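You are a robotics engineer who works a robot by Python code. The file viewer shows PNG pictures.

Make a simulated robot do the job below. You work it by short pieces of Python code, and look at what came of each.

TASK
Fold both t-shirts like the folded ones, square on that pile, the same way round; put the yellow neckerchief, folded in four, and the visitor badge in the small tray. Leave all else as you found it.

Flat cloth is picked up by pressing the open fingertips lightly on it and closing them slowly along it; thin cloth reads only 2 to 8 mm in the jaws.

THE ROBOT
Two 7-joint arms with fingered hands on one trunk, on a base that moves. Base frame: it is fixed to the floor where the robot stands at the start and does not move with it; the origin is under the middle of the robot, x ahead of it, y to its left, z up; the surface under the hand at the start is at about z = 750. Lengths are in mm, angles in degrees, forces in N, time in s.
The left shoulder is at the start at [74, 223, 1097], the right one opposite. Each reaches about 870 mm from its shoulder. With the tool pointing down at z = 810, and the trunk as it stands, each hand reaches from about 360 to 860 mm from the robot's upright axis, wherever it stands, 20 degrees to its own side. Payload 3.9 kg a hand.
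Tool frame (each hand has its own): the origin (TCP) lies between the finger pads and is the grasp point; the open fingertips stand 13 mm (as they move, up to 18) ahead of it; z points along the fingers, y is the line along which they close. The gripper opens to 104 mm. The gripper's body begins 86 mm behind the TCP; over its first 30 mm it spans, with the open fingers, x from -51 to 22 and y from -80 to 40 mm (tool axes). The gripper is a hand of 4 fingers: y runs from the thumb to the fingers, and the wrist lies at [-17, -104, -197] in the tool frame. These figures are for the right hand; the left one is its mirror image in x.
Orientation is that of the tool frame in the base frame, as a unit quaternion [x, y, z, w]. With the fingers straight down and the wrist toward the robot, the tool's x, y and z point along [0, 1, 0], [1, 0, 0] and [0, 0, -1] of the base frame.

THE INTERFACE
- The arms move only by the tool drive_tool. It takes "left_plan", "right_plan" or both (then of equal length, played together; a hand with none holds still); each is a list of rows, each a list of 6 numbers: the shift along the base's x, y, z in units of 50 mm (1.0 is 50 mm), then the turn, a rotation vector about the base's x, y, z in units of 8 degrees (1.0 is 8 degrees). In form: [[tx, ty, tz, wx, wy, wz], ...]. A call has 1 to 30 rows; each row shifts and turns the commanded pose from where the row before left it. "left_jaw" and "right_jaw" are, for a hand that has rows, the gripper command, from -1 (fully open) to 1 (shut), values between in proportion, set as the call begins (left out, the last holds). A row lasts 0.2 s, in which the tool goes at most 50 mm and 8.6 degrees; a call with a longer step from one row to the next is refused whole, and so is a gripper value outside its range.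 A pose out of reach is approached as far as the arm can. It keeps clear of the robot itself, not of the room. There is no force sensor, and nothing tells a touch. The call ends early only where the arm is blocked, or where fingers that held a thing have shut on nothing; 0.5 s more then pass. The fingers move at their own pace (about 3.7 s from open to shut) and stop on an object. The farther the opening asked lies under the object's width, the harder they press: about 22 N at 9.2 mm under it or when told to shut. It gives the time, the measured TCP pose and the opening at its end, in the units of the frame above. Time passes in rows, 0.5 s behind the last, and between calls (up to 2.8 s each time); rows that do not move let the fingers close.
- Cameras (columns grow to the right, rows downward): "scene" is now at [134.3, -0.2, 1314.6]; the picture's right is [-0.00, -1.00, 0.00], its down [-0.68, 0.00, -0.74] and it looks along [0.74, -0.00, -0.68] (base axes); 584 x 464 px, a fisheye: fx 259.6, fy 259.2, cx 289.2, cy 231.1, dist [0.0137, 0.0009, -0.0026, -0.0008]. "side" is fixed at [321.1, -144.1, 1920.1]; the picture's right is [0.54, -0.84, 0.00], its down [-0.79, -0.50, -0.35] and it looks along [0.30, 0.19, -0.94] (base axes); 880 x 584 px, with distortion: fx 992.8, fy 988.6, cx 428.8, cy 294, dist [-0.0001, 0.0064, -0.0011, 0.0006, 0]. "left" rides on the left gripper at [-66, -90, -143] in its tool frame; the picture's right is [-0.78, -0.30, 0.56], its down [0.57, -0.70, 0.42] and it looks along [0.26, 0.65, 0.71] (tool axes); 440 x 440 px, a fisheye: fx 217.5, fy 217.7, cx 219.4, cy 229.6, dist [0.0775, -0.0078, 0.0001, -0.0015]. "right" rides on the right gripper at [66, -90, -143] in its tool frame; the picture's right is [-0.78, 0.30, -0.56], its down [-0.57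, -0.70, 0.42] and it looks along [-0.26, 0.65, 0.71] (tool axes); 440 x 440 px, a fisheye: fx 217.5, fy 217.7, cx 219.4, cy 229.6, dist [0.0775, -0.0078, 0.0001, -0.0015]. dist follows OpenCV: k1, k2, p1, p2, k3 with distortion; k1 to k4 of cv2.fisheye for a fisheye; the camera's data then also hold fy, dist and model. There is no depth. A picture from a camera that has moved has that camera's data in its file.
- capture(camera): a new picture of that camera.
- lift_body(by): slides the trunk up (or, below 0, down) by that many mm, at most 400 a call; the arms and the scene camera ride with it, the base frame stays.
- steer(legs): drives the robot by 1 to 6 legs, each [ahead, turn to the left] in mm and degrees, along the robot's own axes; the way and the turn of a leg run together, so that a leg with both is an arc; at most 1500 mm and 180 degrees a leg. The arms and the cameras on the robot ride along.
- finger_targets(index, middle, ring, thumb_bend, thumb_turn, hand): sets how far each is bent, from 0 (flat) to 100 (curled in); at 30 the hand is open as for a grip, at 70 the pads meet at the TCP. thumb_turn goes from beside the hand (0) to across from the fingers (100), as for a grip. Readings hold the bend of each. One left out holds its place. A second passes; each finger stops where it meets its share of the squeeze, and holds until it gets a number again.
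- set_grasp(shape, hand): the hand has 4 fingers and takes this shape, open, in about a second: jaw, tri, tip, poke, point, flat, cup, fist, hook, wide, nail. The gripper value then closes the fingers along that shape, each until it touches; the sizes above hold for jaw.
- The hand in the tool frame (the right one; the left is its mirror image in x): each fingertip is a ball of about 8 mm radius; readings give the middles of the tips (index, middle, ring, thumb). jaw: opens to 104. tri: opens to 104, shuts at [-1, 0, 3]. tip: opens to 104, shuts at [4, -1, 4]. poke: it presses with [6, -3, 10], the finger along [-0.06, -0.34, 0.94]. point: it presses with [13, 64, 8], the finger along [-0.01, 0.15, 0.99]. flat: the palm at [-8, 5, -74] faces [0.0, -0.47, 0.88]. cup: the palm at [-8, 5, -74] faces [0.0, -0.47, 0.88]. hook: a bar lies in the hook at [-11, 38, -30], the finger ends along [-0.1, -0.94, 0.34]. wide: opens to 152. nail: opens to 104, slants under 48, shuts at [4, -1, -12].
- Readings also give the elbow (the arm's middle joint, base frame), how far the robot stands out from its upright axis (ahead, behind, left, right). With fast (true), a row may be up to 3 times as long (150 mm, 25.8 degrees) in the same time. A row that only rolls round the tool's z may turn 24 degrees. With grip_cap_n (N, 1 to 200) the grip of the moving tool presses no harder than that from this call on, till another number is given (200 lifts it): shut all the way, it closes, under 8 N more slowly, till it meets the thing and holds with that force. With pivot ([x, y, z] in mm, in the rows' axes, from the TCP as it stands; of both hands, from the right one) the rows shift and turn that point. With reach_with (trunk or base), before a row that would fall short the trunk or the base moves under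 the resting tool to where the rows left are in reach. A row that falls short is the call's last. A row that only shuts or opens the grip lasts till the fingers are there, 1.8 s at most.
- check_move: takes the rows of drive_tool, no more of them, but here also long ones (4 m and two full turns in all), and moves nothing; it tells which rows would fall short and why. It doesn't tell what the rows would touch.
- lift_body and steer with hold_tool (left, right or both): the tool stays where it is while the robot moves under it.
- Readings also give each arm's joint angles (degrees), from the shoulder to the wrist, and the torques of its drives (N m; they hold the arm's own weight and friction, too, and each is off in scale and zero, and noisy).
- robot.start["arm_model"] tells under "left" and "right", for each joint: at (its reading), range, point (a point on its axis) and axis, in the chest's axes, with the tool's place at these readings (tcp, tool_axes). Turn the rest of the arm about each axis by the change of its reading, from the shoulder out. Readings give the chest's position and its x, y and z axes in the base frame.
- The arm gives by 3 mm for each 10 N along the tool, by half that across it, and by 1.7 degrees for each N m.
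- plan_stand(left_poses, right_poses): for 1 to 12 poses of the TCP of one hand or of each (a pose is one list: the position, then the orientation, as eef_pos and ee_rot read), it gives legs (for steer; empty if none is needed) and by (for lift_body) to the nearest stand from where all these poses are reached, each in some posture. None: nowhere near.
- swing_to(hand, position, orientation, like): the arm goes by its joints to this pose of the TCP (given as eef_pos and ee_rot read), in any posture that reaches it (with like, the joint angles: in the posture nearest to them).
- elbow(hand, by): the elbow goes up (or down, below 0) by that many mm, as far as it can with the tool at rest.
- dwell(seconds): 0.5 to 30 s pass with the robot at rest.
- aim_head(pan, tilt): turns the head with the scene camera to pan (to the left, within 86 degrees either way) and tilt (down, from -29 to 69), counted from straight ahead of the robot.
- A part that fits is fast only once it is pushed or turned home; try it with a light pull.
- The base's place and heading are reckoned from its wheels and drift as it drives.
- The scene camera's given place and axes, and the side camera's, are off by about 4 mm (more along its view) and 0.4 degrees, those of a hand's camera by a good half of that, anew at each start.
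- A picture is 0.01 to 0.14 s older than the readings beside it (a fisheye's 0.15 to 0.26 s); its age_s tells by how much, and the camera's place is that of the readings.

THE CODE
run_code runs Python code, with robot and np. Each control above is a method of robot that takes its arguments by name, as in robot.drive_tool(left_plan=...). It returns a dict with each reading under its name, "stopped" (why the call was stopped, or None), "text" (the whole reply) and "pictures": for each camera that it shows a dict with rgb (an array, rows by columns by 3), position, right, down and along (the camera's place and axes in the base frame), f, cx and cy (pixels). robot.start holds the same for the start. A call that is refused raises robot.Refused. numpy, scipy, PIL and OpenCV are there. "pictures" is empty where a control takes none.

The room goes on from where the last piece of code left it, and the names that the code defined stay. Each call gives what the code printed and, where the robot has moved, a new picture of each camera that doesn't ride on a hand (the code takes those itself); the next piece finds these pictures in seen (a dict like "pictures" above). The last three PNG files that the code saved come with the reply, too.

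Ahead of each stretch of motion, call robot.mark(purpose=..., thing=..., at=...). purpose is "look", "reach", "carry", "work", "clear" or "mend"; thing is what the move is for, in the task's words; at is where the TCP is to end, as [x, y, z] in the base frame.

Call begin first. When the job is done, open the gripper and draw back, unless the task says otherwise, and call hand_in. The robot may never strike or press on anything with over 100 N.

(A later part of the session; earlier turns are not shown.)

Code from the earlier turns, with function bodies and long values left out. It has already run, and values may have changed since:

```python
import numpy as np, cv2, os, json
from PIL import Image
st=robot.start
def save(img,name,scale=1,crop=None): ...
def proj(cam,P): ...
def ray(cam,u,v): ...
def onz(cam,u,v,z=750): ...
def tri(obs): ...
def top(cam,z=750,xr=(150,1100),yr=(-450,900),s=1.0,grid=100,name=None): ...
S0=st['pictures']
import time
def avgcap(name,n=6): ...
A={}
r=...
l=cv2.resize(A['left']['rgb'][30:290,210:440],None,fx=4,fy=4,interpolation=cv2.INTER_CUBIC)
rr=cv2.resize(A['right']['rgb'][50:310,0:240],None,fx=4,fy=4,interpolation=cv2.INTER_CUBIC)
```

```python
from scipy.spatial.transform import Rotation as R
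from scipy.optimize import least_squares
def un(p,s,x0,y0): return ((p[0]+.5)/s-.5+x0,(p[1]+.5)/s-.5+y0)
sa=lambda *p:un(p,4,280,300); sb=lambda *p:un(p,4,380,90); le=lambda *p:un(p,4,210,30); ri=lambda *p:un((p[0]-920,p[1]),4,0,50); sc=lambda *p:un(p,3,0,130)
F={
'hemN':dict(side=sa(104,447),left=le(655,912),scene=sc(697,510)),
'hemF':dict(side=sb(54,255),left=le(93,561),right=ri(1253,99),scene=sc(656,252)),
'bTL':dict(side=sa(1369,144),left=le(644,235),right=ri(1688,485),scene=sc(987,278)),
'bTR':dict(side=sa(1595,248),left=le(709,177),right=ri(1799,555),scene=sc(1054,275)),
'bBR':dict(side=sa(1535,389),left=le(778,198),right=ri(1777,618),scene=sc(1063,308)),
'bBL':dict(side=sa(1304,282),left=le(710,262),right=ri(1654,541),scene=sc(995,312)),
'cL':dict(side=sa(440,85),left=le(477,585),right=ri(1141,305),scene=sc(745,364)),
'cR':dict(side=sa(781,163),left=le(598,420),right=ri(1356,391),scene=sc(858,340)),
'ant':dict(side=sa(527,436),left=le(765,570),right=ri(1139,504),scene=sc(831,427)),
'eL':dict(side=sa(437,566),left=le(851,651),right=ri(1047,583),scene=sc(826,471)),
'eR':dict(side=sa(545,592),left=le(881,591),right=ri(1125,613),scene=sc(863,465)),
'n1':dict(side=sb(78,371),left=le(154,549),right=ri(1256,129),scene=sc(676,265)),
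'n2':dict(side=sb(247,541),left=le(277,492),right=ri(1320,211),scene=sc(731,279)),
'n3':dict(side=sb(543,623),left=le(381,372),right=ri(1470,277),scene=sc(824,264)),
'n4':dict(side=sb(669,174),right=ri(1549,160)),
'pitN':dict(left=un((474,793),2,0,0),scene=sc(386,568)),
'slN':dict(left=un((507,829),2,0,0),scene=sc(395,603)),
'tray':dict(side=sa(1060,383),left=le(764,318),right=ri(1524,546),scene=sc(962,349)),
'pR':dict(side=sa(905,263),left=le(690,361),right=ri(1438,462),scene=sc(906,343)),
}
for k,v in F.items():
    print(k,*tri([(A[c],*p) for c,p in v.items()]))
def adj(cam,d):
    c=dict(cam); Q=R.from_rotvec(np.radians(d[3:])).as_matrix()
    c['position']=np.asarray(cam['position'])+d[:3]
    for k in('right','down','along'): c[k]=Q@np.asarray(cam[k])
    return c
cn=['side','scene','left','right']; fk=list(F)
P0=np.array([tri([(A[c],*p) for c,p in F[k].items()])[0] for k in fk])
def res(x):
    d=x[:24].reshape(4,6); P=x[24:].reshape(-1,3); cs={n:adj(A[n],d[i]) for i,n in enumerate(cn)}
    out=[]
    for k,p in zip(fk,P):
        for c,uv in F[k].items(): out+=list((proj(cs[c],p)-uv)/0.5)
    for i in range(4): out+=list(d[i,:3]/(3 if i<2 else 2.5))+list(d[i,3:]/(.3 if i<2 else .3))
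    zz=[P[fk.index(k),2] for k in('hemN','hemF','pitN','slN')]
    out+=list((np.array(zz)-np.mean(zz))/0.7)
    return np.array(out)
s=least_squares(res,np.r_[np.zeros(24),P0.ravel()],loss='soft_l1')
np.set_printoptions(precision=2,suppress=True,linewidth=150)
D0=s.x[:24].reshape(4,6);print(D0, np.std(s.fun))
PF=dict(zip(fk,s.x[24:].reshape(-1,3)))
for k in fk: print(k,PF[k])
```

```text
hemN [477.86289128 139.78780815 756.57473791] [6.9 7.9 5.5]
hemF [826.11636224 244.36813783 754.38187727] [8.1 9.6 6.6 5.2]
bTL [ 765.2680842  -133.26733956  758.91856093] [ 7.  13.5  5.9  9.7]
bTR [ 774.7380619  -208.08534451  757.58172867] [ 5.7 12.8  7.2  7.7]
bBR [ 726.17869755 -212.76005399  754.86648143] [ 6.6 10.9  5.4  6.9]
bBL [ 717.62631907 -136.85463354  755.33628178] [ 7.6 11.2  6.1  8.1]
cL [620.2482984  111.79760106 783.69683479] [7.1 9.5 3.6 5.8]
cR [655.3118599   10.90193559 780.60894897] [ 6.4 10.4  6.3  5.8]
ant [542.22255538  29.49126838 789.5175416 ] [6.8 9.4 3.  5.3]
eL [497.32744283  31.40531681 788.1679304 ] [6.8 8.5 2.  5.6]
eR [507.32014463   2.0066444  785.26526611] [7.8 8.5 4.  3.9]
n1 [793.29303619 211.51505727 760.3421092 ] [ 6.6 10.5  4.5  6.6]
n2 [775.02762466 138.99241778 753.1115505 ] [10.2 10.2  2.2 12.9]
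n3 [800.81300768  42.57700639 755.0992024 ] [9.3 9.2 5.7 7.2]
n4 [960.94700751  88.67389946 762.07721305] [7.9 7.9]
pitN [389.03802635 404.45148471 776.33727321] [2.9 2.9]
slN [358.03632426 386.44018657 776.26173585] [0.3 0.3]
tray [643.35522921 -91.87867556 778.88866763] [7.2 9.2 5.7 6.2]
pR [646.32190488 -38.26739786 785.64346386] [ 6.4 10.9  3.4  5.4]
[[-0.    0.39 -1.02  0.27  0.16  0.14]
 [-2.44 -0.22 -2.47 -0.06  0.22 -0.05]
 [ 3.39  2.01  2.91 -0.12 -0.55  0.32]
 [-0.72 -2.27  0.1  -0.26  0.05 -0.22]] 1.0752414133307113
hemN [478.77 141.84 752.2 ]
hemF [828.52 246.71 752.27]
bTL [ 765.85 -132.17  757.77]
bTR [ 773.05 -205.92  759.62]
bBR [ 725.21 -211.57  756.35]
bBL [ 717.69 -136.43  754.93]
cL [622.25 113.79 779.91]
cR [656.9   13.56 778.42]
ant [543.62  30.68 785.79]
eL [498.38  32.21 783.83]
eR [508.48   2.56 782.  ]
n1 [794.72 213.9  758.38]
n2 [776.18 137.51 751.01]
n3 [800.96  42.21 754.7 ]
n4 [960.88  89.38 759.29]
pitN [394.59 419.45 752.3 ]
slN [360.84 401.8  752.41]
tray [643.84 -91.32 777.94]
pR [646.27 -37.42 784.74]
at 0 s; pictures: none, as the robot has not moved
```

```python
CS=adj(A['side'],D0[0])
def side_fix(c):
    d=dict(CS); d['rgb']=c['rgb']; return d
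# table edges
e1=onz(CS,*un((20,931),2,0,0),750); e2=onz(CS,*un((752,1154),2,0,0),750)
f1=onz(CS,*un((470,0),2,0,0),750); f2=onz(CS,*sb(1505,147),750)
print(e1,e2,f1,f2, np.degrees(np.arctan2(e2[0]-e1[0],e1[1]-e2[1])),np.degrees(np.arctan2(f2[0]-f1[0],f1[1]-f2[1])))
TH=np.radians(16.5)
RT=np.array([[np.cos(TH),-np.sin(TH),0],[np.sin(TH),np.cos(TH),0],[0,0,1]])  # table->world
def camT(cam):  # camera (world) into the table frame
    c=dict(cam)
    for k in('position','right','down','along'): c[k]=RT.T@np.asarray(cam[k])
    return c
for p in(e1,e2,f1,f2): print(RT.T@p)
for k in fk: print(k,RT.T@PF[k])
top(camT(CS),z=753,xr=(300,1080),yr=(-500,600),s=1.6,grid=50,name='a.png')
top(camT(CS),z=783,xr=(340,700),yr=(-300,40),s=3,grid=50,name='b.png')
```

```text
[235.81 399.3  750.  ] [364.13 -36.67 750.  ] [914.37 572.55 750.  ] [1125.27 -139.56  750.  ] 16.401280764181518 16.4977929683762
[339.5  315.89 750.  ]
[ 338.72 -138.58  750.  ]
[1039.33  289.28  750.  ]
[1039.3  -453.41  750.  ]
hemN [499.34   0.03 752.2 ]
hemF [864.47   1.24 752.27]
bTL [ 696.77 -344.24  757.77]
bTR [ 682.73 -417.    759.62]
bBR [ 635.26 -408.83  756.35]
bBL [ 649.39 -334.64  754.93]
cL [628.94 -67.63 779.91]
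cR [ 633.7  -173.57  778.42]
ant [ 529.94 -124.98  785.79]
eL [ 487.   -110.66  783.83]
eR [ 488.27 -141.96  782.  ]
n1 [822.74 -20.62 758.38]
n2 [783.27 -88.6  751.01]
n3 [ 779.97 -187.01  754.7 ]
n4 [ 946.7  -187.21  759.29]
pitN [497.47 290.1  752.3 ]
slN [460.09 282.77 752.41]
tray [ 591.39 -270.42  777.94]
pR [ 609.03 -219.43  784.74]
at 0 s; pictures: a.png, b.png
```

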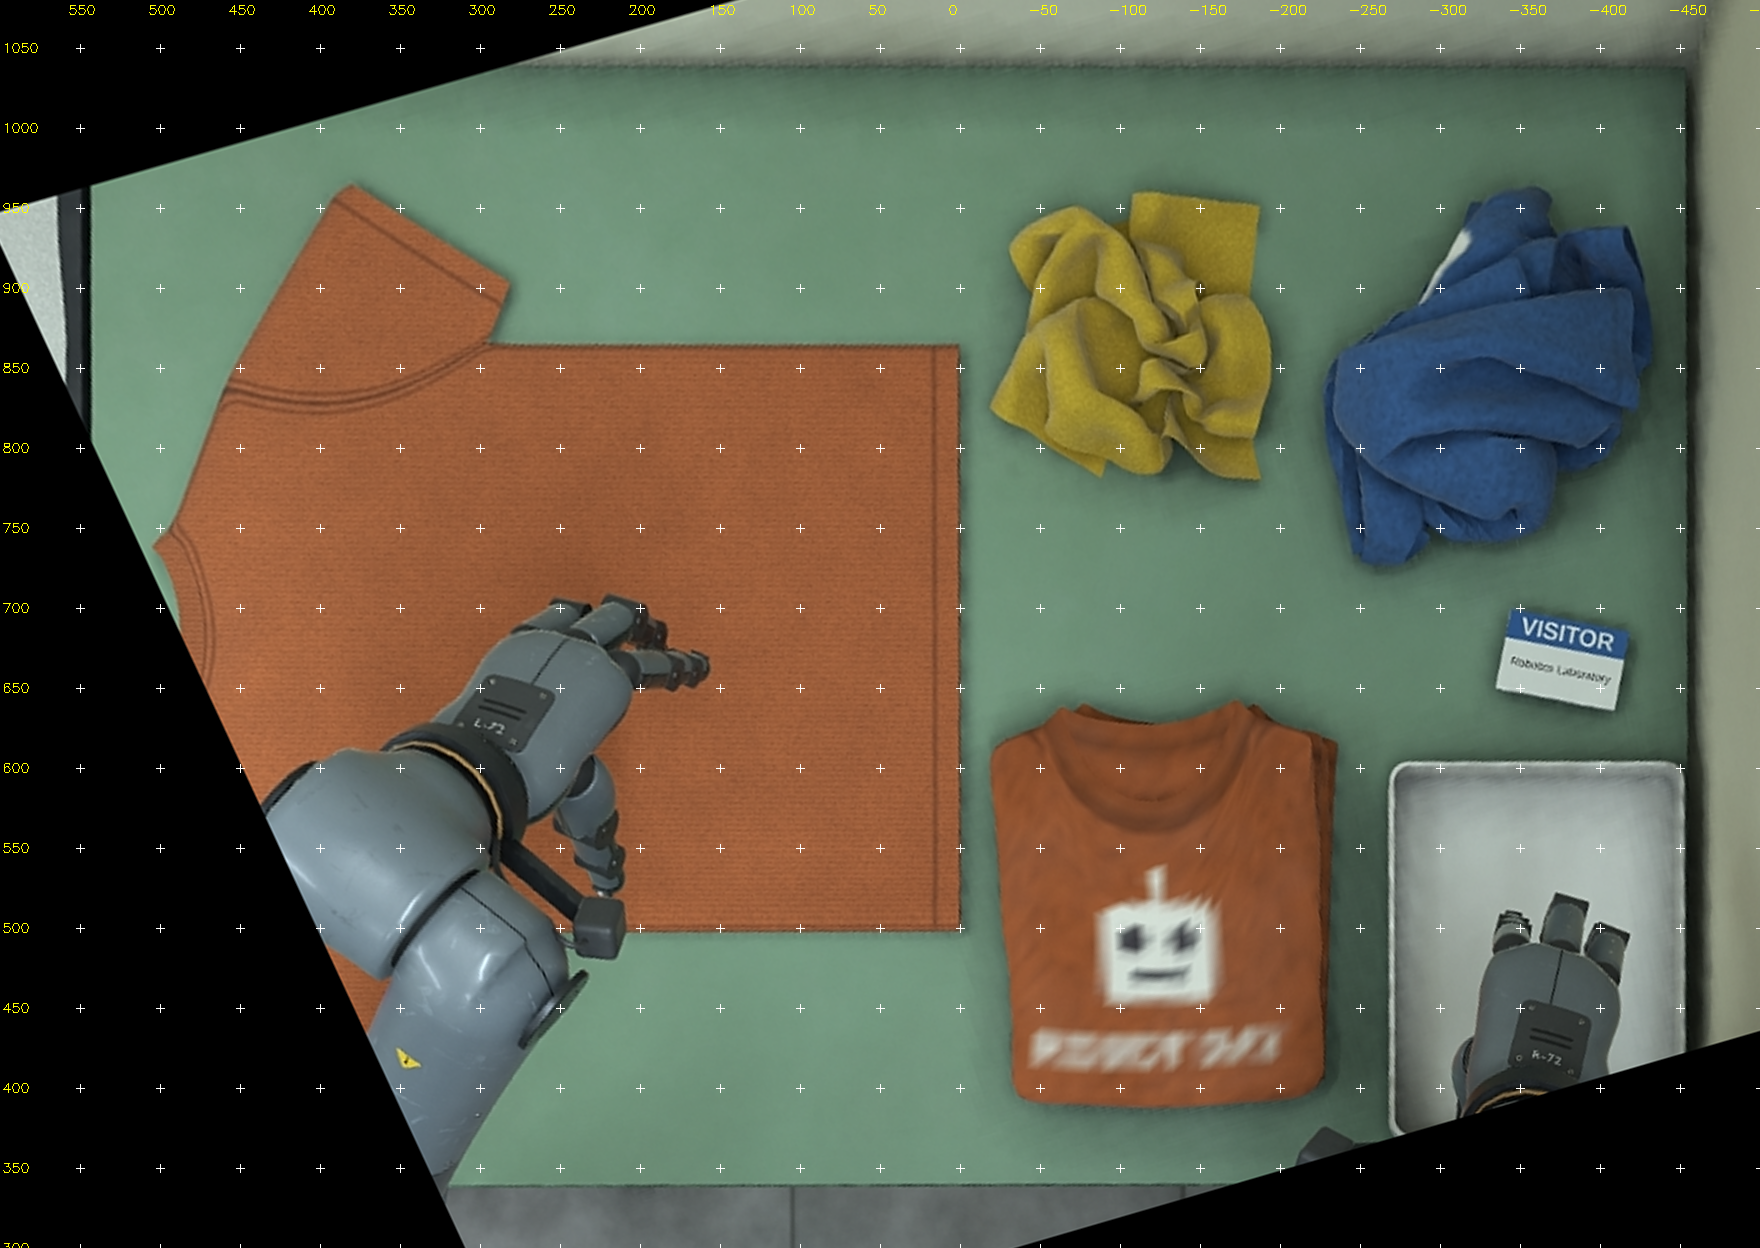

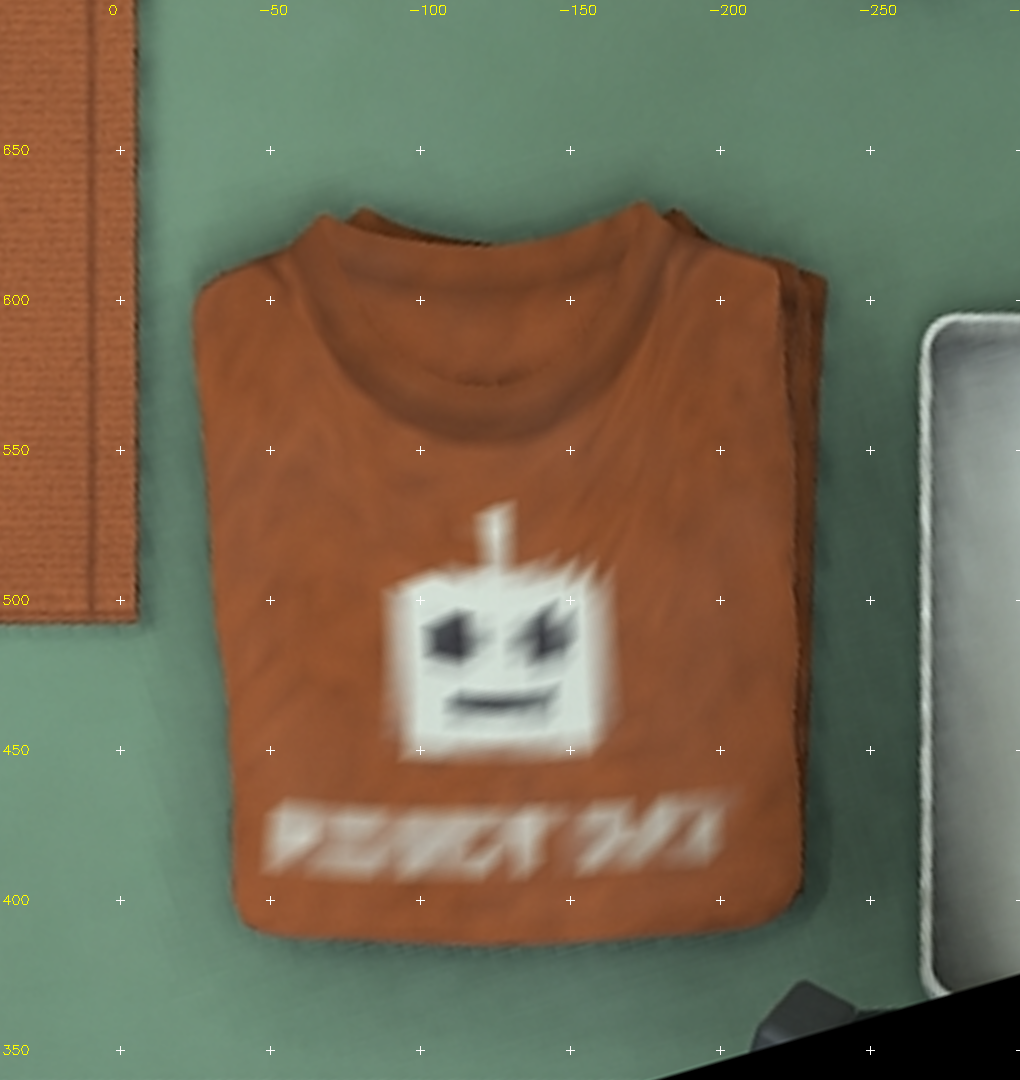

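```python
AM=st['arm_model']
def rotm(a,t):
    K=np.array([[0,-a[2],a[1]],[a[2],0,-a[0]],[-a[1],a[0],0]]); return np.eye(3)+np.sin(t)*K+(1-np.cos(t))*K@K
ARM={}
for h in('left','right'):
    m=AM[h]; ax=np.array(m['axis']); ax/=np.linalg.norm(ax,axis=1)[:,None]
    U,_,Vt=np.linalg.svd(np.array(m['tool_axes']).T)
    ARM[h]=dict(at=np.array(m['at']),rng=np.array(m['range']),pt=np.array(m['point']),ax=ax,tcp=np.array(m['tcp']),R=U@Vt)
def fk_(h,q):
    m=ARM[h]; Rm=np.eye(3); t=np.zeros(3); pts=[];axs=[]
    for i in range(7):
        p=Rm@m['pt'][i]+t; a=Rm@m['ax'][i]; pts.append(p);axs.append(a)
        Q=rotm(a,np.radians(q[i]-m['at'][i])); Rm=Q@Rm; t=Q@(t-p)+p
    return Rm@m['tcp']+t,Rm@m['R'],np.array(pts),np.array(axs)
def ik_(h,p,Rt,q0=None,it=80,margin=2):
    m=ARM[h]; q=np.array(m['at'] if q0 is None else q0,float); lo=m['rng'][:,0]+margin; hi=m['rng'][:,1]-margin
    for k in range(it):
        t,Rm,pts,axs=fk_(h,q)
        e=np.r_[p-t,200*R.from_matrix(Rt@Rm.T).as_rotvec()]
        if np.linalg.norm(e)<0.5: break
        J=np.vstack([np.cross(axs,t-pts).T,200*axs.T])
        free=np.ones(7,bool)
        for _ in range(3):
            Jf=J*free; dq=np.degrees(Jf.T@np.linalg.solve(Jf@Jf.T+100*np.eye(6),e))
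            bad=((q<=lo+1e-6)&(dq<0))|((q>=hi-1e-6)&(dq>0))
            if not bad.any(): break
            free&=~bad
        dq*=min(1,15/max(1e-9,np.abs(dq).max())); q=np.clip(q+dq,lo,hi)
    return q,np.linalg.norm(e),pts
RD=np.array([[0,1,0],[1,0,0],[0,0,-1.]])
def ori(yaw=0,tilt=0,roll=0):
    # tilt>0: fingertips point ahead (along the hand's heading); roll>0: fingertips point to the left
    return R.from_euler('z',yaw,degrees=True).as_matrix()@R.from_euler('y',-tilt,degrees=True).as_matrix()@R.from_euler('x',roll,degrees=True).as_matrix()@RD
SEED={'left':[[11.5,36.4,1.3,138,32,-105,28],[50,50,10,90,40,-70,20],[40,80,40,90,0,-50,0],[40,70,-20,90,90,-60,0],[60,90,70,90,-40,-50,-40]],}
SEED['right']=[[18,14,-12,137,8,-113,24],[50,50,10,90,40,-70,20],[40,80,40,90,0,-50,0],[40,70,-20,90,90,-60,0],[60,90,70,90,-40,-50,-40]]
def reach(h,p,Rt):
    for s_ in SEED[h]:
        q,e,pts=ik_(h,np.array(p,float),Rt,s_,50)
        if e<1.5: return q,pts
    return None,None
t0=time.time()
for cz in(1000,1100,1200,1300):
    print('chest',cz)
    for y in(-100,100,250):
        print(y,''.join('#' if reach('left',[x,y,765-cz],ori(0))[0] is not None else '.' for x in range(200,1000,50)))
print(time.time()-t0)
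q,pts=reach('left',[780,150,765-1100],ori(0));print(q,pts)
q,pts=reach('left',[330,150,765-1100],ori(0));print(q,pts)
```

```text
chest 1000
-100 ############....
100 ....#########...
250 .....########...
chest 1100
-100 ###########.....
100 ..###########...
250 ....#########...
chest 1200
-100 ###########.....
100 ############....
250 ############....
chest 1300
-100 #########.......
100 ###########.....
250 ###########.....
2.963554620742798
[ 53.9   16.37 -31.92  49.71  22.65 -58.16  30.98] [[  69.9   153.5     0.1 ]
 [  86.5   220.53    8.17]
 [ 156.57  234.46  -41.1 ]
 [ 334.82  245.74 -140.79]
 [ 441.71  215.37 -161.51]
 [ 675.4   166.8  -138.35]
 [ 708.53  166.87 -182.28]]
None None
at 0 s; pictures: none, as the robot has not moved
```

```python
robot.mark(purpose='look',thing='the other tray and the room at the left',at=[485,281,932])
r=robot.aim_head(pan=72,tilt=38)
print(r['text'])
c=r['pictures']['scene']; L0=c
save(c['rgb'],'a.png',2.5)
top(camT(c),z=750,xr=(-300,1100),yr=(300,1700),s=0.8,grid=100,name='b.png')
```

```text
time_s: 1.8
left_eef_pos: [484.7, 281.3, 931.7]
left_ee_rot: [0.708, 0.706, -0.001, -0.003]
left_grip_width: 103.7
left_shape: jaw
left_bend: [30.0, 30.0, 30.0, 30.0, 98.0]
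left_fingertips: [[-11.9, 58.9, 3.1], [11.3, 59.8, 2.9], [35.2, 59.8, 0.4], [0.1, -60.0, 0.8]]
left_joint angles: [11.5, 36.4, 1.3, 138.2, 32.7, -105.9, 28.6]
left_joint torques: [9.71, 5.99, 4.39, 4.28, -0.84, 0.66, 0.04]
left_elbow: [158.1, 392.0, 876.1]
right_eef_pos: [482.5, -193.1, 927.6]
right_ee_rot: [0.706, 0.708, 0.001, -0.003]
right_grip_width: 103.7
right_shape: jaw
right_bend: [30.0, 30.0, 30.0, 30.0, 98.0]
right_fingertips: [[12.2, 58.7, 3.5], [-10.9, 59.4, 3.6], [-34.3, 59.1, -0.1], [0.3, -60.0, 0.6]]
right_joint angles: [17.9, 14.1, -11.8, 137.0, 7.6, -115.0, 23.9]
right_joint torques: [9.02, 0.95, 1.82, 5.69, -0.96, 0.7, 0.05]
right_elbow: [193.1, -279.9, 838.0]
trunk travel left (down, up): [-550.0, 390.0]
robot x, y, heading: [2.8, -2.5, 0.0]
stands out: [560.0, 240.0, 470.0, 350.0]
chest position: [0.0, 0.1, 1096.9]
chest axes: [[1.0, 0.0, -0.0001], [0.0, 1.0, -0.0001], [0.0001, 0.0001, 1.0]]
head pan, tilt: [72.0, 38.1]
Traceback (most recent call last):
  File "code8", line 5, in <module>
    c=r['pictures']['scene']; L0=c
      ~~~~~~~~~~~~~^^^^^^^^^
KeyError: 'scene'
at 2 s; pictures: scene, side
```

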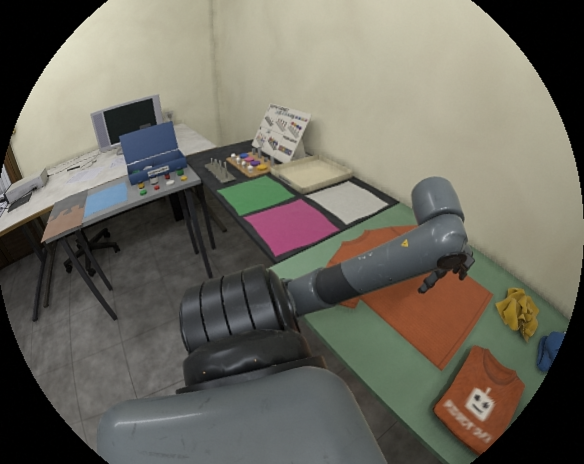

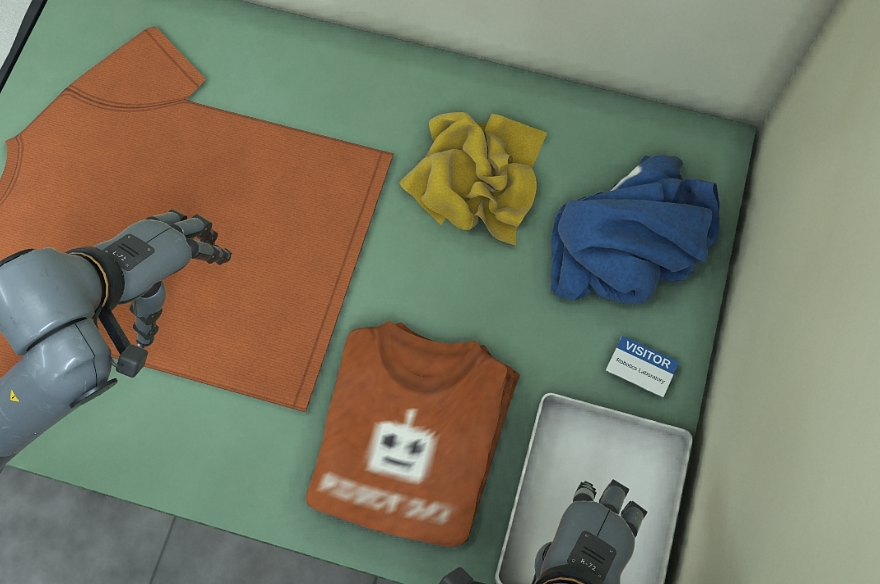

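```python
c=seen['scene']; L0=c
save(c['rgb'],'a.png',4,(150,80,450,330))
top(camT(c),z=750,xr=(-300,1100),yr=(300,1700),s=0.8,grid=100,name='b.png')
```

```text
at 2 s; pictures: a.png, b.png
```

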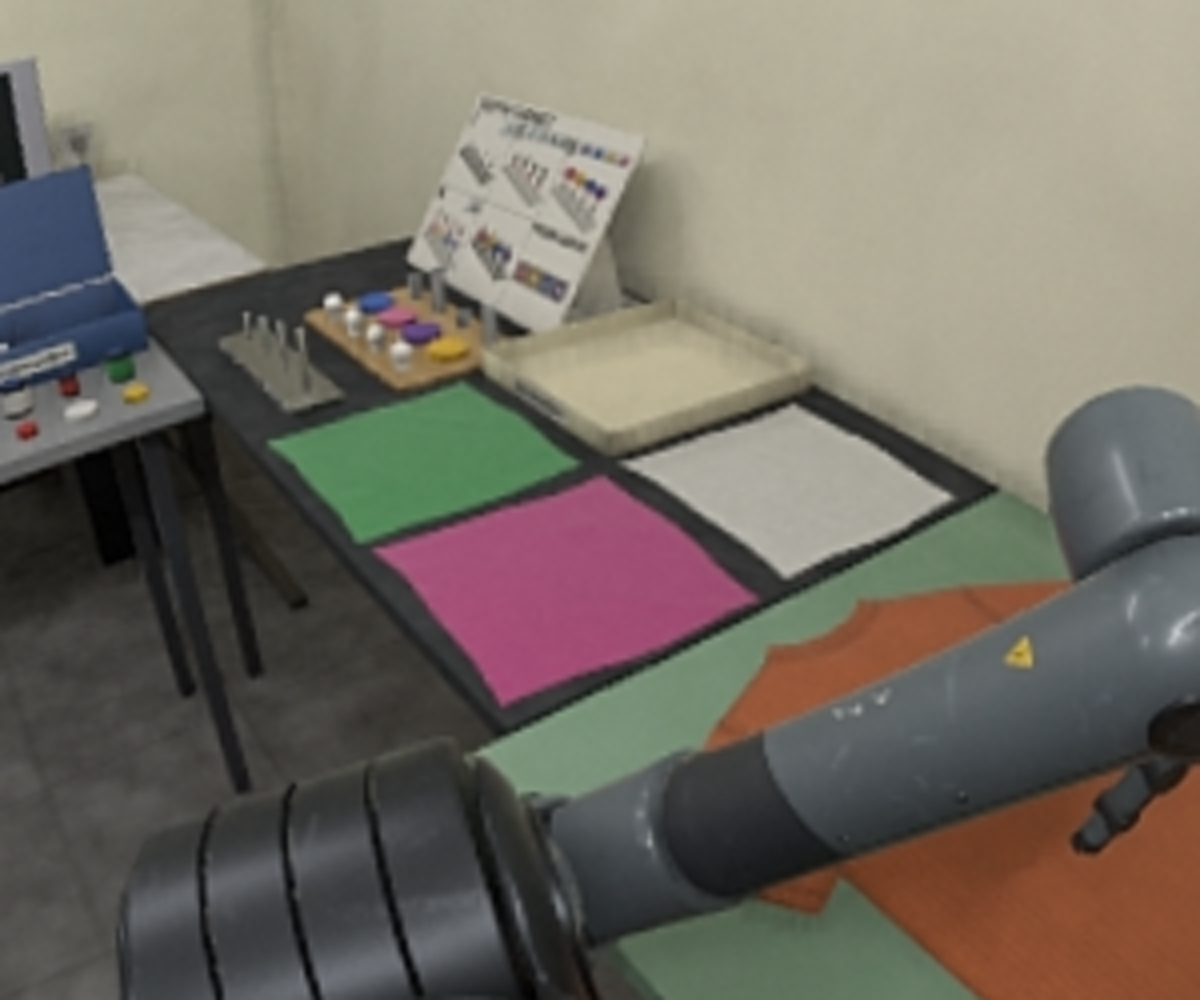

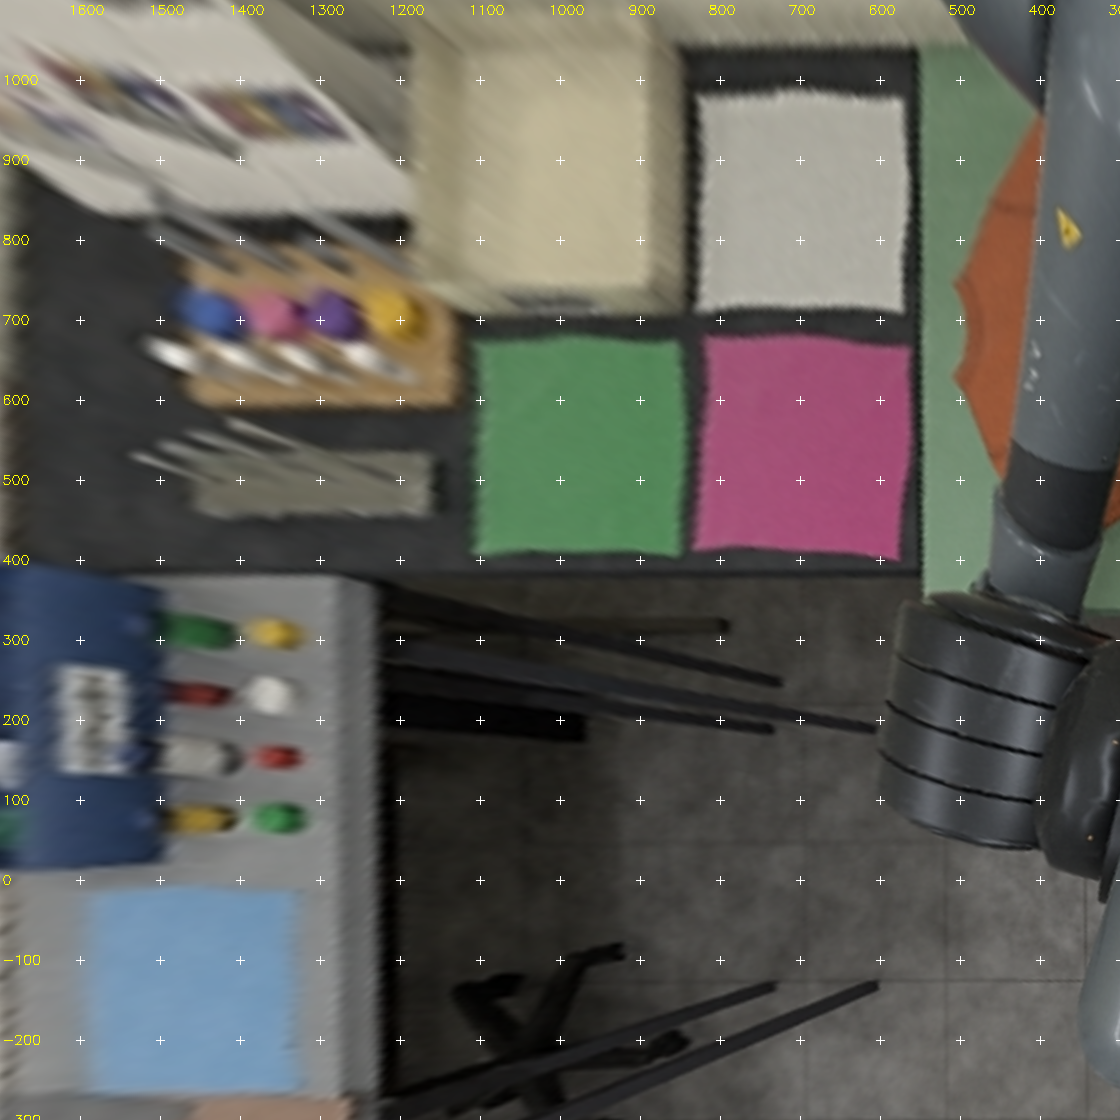

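```python
def relpose(stand,cz,p,Rt):
    Q=R.from_euler('z',stand[2],degrees=True).as_matrix()
    return Q.T@(np.array(p,float)-[stand[0],stand[1],cz]),Q.T@Rt
def feas(stand,cz,h,p,Rt): 
    return reach(h,*relpose(stand,cz,p,Rt))[0]
for cz in(1100,1140,1180):
    for h,y in(('left',197),('right',-142)):
        xs=[x for x in range(240,880,10) if reach(h,[x,y,767-cz],ori(0))[0] is not None]
        print(cz,h,xs[0],xs[-1],len(xs))
print(robot.plan_stand.__doc__)
def quat(Rm): return list(R.from_matrix(Rm).as_quat())
def W(p): return list(RT@np.array(p,float))
for u in (437,925):
    print(robot.plan_stand(left_poses=[W([u,372,767])+quat(RT@ori(0)),W([700,372,767])+quat(RT@ori(0))],right_poses=[W([525 if u<500 else 840,33,767])+quat(RT@ori(0))])['text'])
```

```text
1100 left 380 820 45
1100 right 350 810 47
1140 left 340 810 48
1140 right 300 800 51
1180 left 260 790 54
1180 right 240 790 56
None
legs: []
by: 0.0
legs: [[0.0, 33.7], [270.4, 0.0], [0.0, -33.7]]
by: 0.0
at 2 s; pictures: scene, side
```

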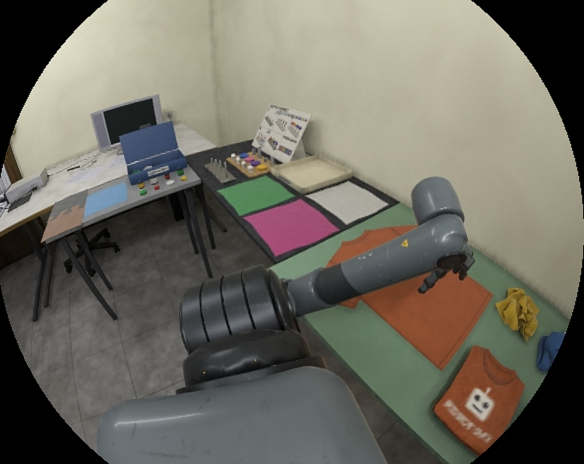

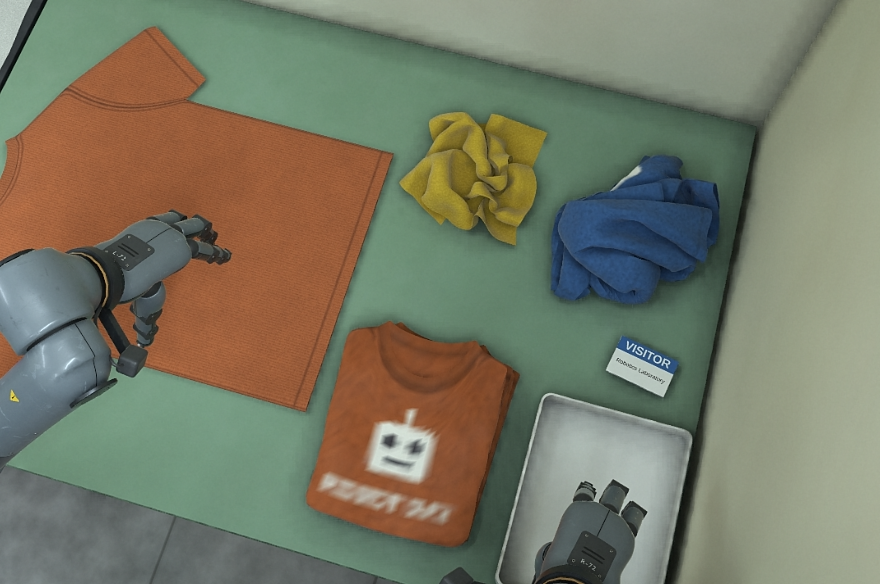

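```python
LAST={}
def upd(r):
    for k,v in r.items():
        if k not in('pictures','text'): LAST[k]=v
    if r.get('stopped'): print('STOPPED:',r['stopped'])
    return r
robot.mark(purpose='reach',thing='the orange t-shirt',at=W([550,330,1020]))
upd(robot.aim_head(pan=0,tilt=52))
upd(robot.lift_body(by=90))
d=np.array([70-2,180+3]); a=np.degrees(np.arctan2(d[1],d[0]))
t0=time.time()
r=upd(robot.steer(legs=[[0,a+16.5],[float(np.hypot(*d)),0],[0,-a]]))
print(r['text'],time.time()-t0)
```

```text
time_s: 14.2
left_eef_pos: [373.1, 612.0, 1021.7]
left_ee_rot: [0.585, 0.811, -0.001, -0.003]
left_grip_width: 103.7
left_shape: jaw
left_bend: [30.0, 30.0, 30.0, 30.0, 98.0]
left_fingertips: [[-11.9, 58.9, 3.1], [11.3, 59.8, 2.9], [35.2, 59.8, 0.4], [0.1, -60.0, 0.8]]
left_joint angles: [11.4, 36.4, 1.4, 138.3, 32.7, -105.9, 28.5]
left_joint torques: [9.74, 5.64, 4.5, 4.24, -0.85, 0.68, 0.04]
left_elbow: [27.9, 610.9, 965.9]
right_eef_pos: [523.1, 161.7, 1017.8]
right_ee_rot: [0.581, 0.814, 0.001, -0.003]
right_grip_width: 103.7
right_shape: jaw
right_bend: [30.0, 30.0, 30.0, 30.0, 98.0]
right_fingertips: [[12.2, 58.7, 3.5], [-10.9, 59.4, 3.6], [-34.7, 59.7, -0.5], [0.3, -60.0, 0.6]]
right_joint angles: [17.9, 14.0, -11.8, 137.1, 7.6, -115.0, 23.8]
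right_joint torques: [8.79, 1.42, 2.06, 5.55, -0.93, 0.83, 0.05]
right_elbow: [277.0, -14.0, 928.0]
trunk travel left (down, up): [-640.0, 300.0]
robot x, y, heading: [1.8, 189.3, 18.6]
stands out: [560.0, 240.0, 470.0, 350.0]
chest position: [4.6, 190.4, 1187.3]
chest axes: [[0.9475, 0.3199, -0.0001], [-0.3199, 0.9475, -0.0002], [0.0, 0.0002, 1.0]]
head pan, tilt: [-0.1, 52.0] 2.3262779712677
at 14 s; pictures: scene, side
```

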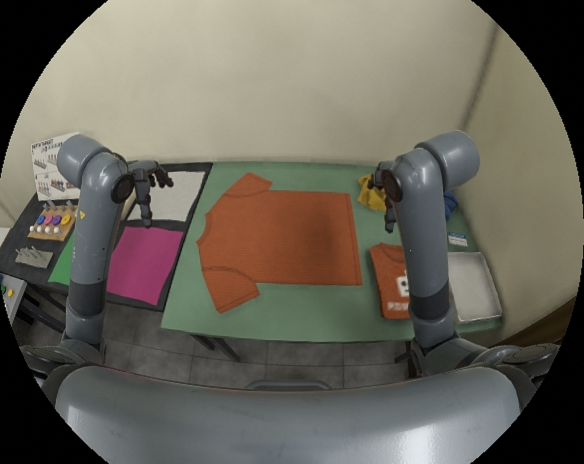

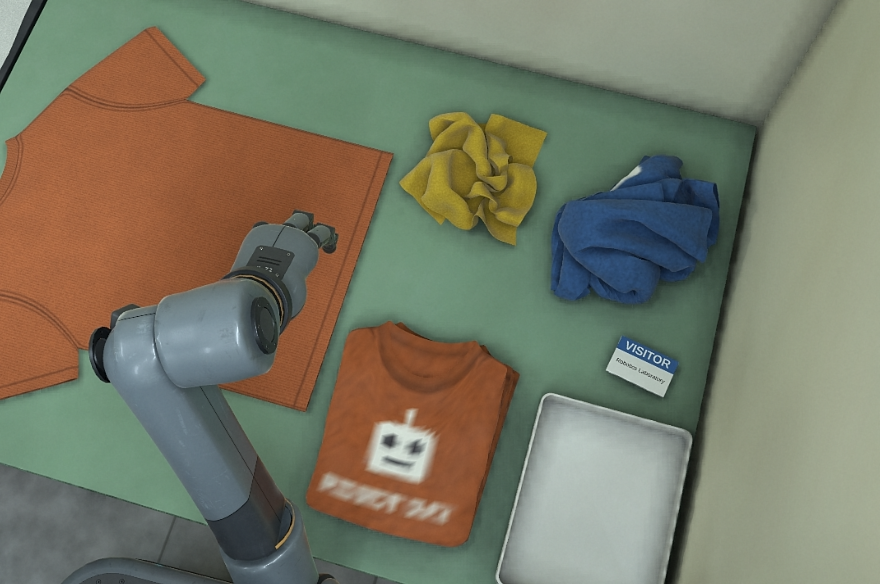

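```python
from scipy.ndimage import map_coordinates, gaussian_filter1d
def cam_axes(c): return np.array([c['right'],c['down'],c['along']]).T
LOC={}
for i,n in enumerate(cn):
    M=cam_axes(A[n]); LOC[n]=np.r_[M.T@D0[i,:3],M.T@D0[i,3:]]
OD=np.array([0,0,-16.5])   # table = Rz(OD[2]) odom + OD[:2]
def Rz(a): return R.from_euler('z',a,degrees=True).as_matrix()
def o2t(p,od=None):
    od=OD if od is None else od
    return Rz(od[2])@np.asarray(p,float)+[od[0],od[1],0]
def t2o(p): return Rz(OD[2]).T@(np.asarray(p,float)-[OD[0],OD[1],0])
def fixcam(n,c,od=None,extra=None):
    if n=='side': return camT(side_fix(c))
    od=OD if od is None else od
    M=cam_axes(c); l=LOC[n]+(0 if extra is None else extra)
    c=adj(c,np.r_[M@l[:3],M@l[3:]])
    c['position']=o2t(c['position'],od)
    for k in('right','down','along'): c[k]=Rz(od[2])@c[k]
    return c
RAW={}
def grab(names=('side','scene','left','right'),n=2):
    out={}
    for nm in names:
        RAW[nm],_=avgcap(nm,n); out[nm]=fixcam(nm,RAW[nm])
    return out
EDG=[([339,v,750],[-1,0,0]) for v in range(-430,540,15)]+[([1039,v,750],[1,0,0]) for v in range(-430,540,15)]+[([u,545,750],[0,1,0]) for u in range(400,1030,10)]+[([u,-453,750],[0,-1,0]) for u in range(640,1030,20)]
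def edge_obs(cam,w=30):
    im=cam['rgb'].astype(float); g=(im[...,1]-im[...,0]); s_=im.sum(-1)
    obs=[];ts=np.arange(-w,w+.1,1.)
    for p,nv in EDG:
        P=np.array(p)+ts[:,None]*np.array(nv); uv=proj(cam,P)
        H,Wd=g.shape
        if uv.min()<3 or uv[:,0].max()>Wd-4 or uv[:,1].max()>H-4: continue
        gg=map_coordinates(g,uv[:,::-1].T,order=1); ss=map_coordinates(s_,uv[:,::-1].T,order=1)
        if ss.min()<25: continue
        rel=gg/ss
        a=np.median(rel[:8]); b=np.median(rel[-8:])
        if a<0.05 or b>a-0.04 or b<-0.04 : continue
        lev=(np.median(gg[:8])+np.median(gg[-8:]))/2
        k=np.where((gg[:-1]>=lev)&(gg[1:]<lev))[0]
        if len(k)!=1: continue
        k=k[0]; f=(gg[k]-lev)/(gg[k]-gg[k+1]); obs.append((np.array(p,float),np.array(nv,float),uv[k]*(1-f)+uv[k+1]*f))
    return obs
def localize(names=('scene','left','right'),verbose=True,far_w=0.3):
    global OD
    for it in range(2):
        O={n:edge_obs(fixcam(n,RAW[n]),35 if it==0 else 20) for n in names}
        loc={n:np.array([cam_axes(fixcam(n,RAW[n])).T@ray(fixcam(n,RAW[n]),*o[2]) for o in O[n]]) for n in names}
        def rs(x,split=False):
            out=[]
            for n in names:
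                if not len(O[n]): out.append(np.zeros(0)); continue
                c=fixcam(n,RAW[n],x); w=loc[n]@cam_axes(c).T; P=c['position']+w*((750-c['position'][2])/w[:,2])[:,None]
                e=np.array([(p-o[0])@o[1] for p,o in zip(P,O[n])])
                out.append(e if split else e*np.array([far_w if (o[1][0]>0 or o[1][1]<0) else 1 for o in O[n]]))
            return out if split else np.r_[np.concatenate(out),(x-OD)*[.02,.02,.2]]
        s=least_squares(rs,OD,loss='soft_l1',f_scale=1.5); OD=s.x
    if verbose:
        print('OD',OD)
        for n,e in zip(names,rs(OD,True)):
            nv=np.array([o[1] for o in O[n]])
            if len(e): print(n,{k:(int(m.sum()),round(float(np.median(e[m])),1)) for k,m in dict(near=nv[:,0]<0,far=nv[:,0]>0,left=nv[:,1]>0,right=nv[:,1]<0).items() if m.any()})
C=grab()
ob=edge_obs(C['side'],20)
for k,nv in dict(near=[-1,0,0],far=[1,0,0],left=[0,1,0],right=[0,-1,0]).items():
    e=[(onz(C['side'],*o[2])-o[0])@o[1] for o in ob if np.allclose(o[1],nv)]; print('side',k,len(e),np.median(e) if e else None)
localize()
C={n:fixcam(n,RAW[n]) for n in RAW}
top(C['scene'],z=753,xr=(300,1080),yr=(-500,600),s=1.3,grid=50,name='a.png')
top(C['left'],z=753,xr=(300,1080),yr=(-500,600),s=1.3,grid=50,name='b.png')
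top(C['right'],z=753,xr=(300,1080),yr=(-500,600),s=1.3,grid=50,name='c.png')
```

```text
side near 16 -0.41486534447415124
side far 43 -0.04662486628967599
side left 4 0.20045805576404518
side right 20 0.4203522382451865
OD [  6.33   2.52 -16.1 ]
scene {'near': (55, 0.3), 'far': (44, 1.4), 'left': (43, -0.5), 'right': (14, 2.1)}
left {'near': (3, -4.1), 'far': (7, 3.4), 'left': (16, 2.4)}
right {'far': (9, -0.1), 'right': (2, -3.3)}
at 14 s; pictures: a.png, b.png, c.png
```

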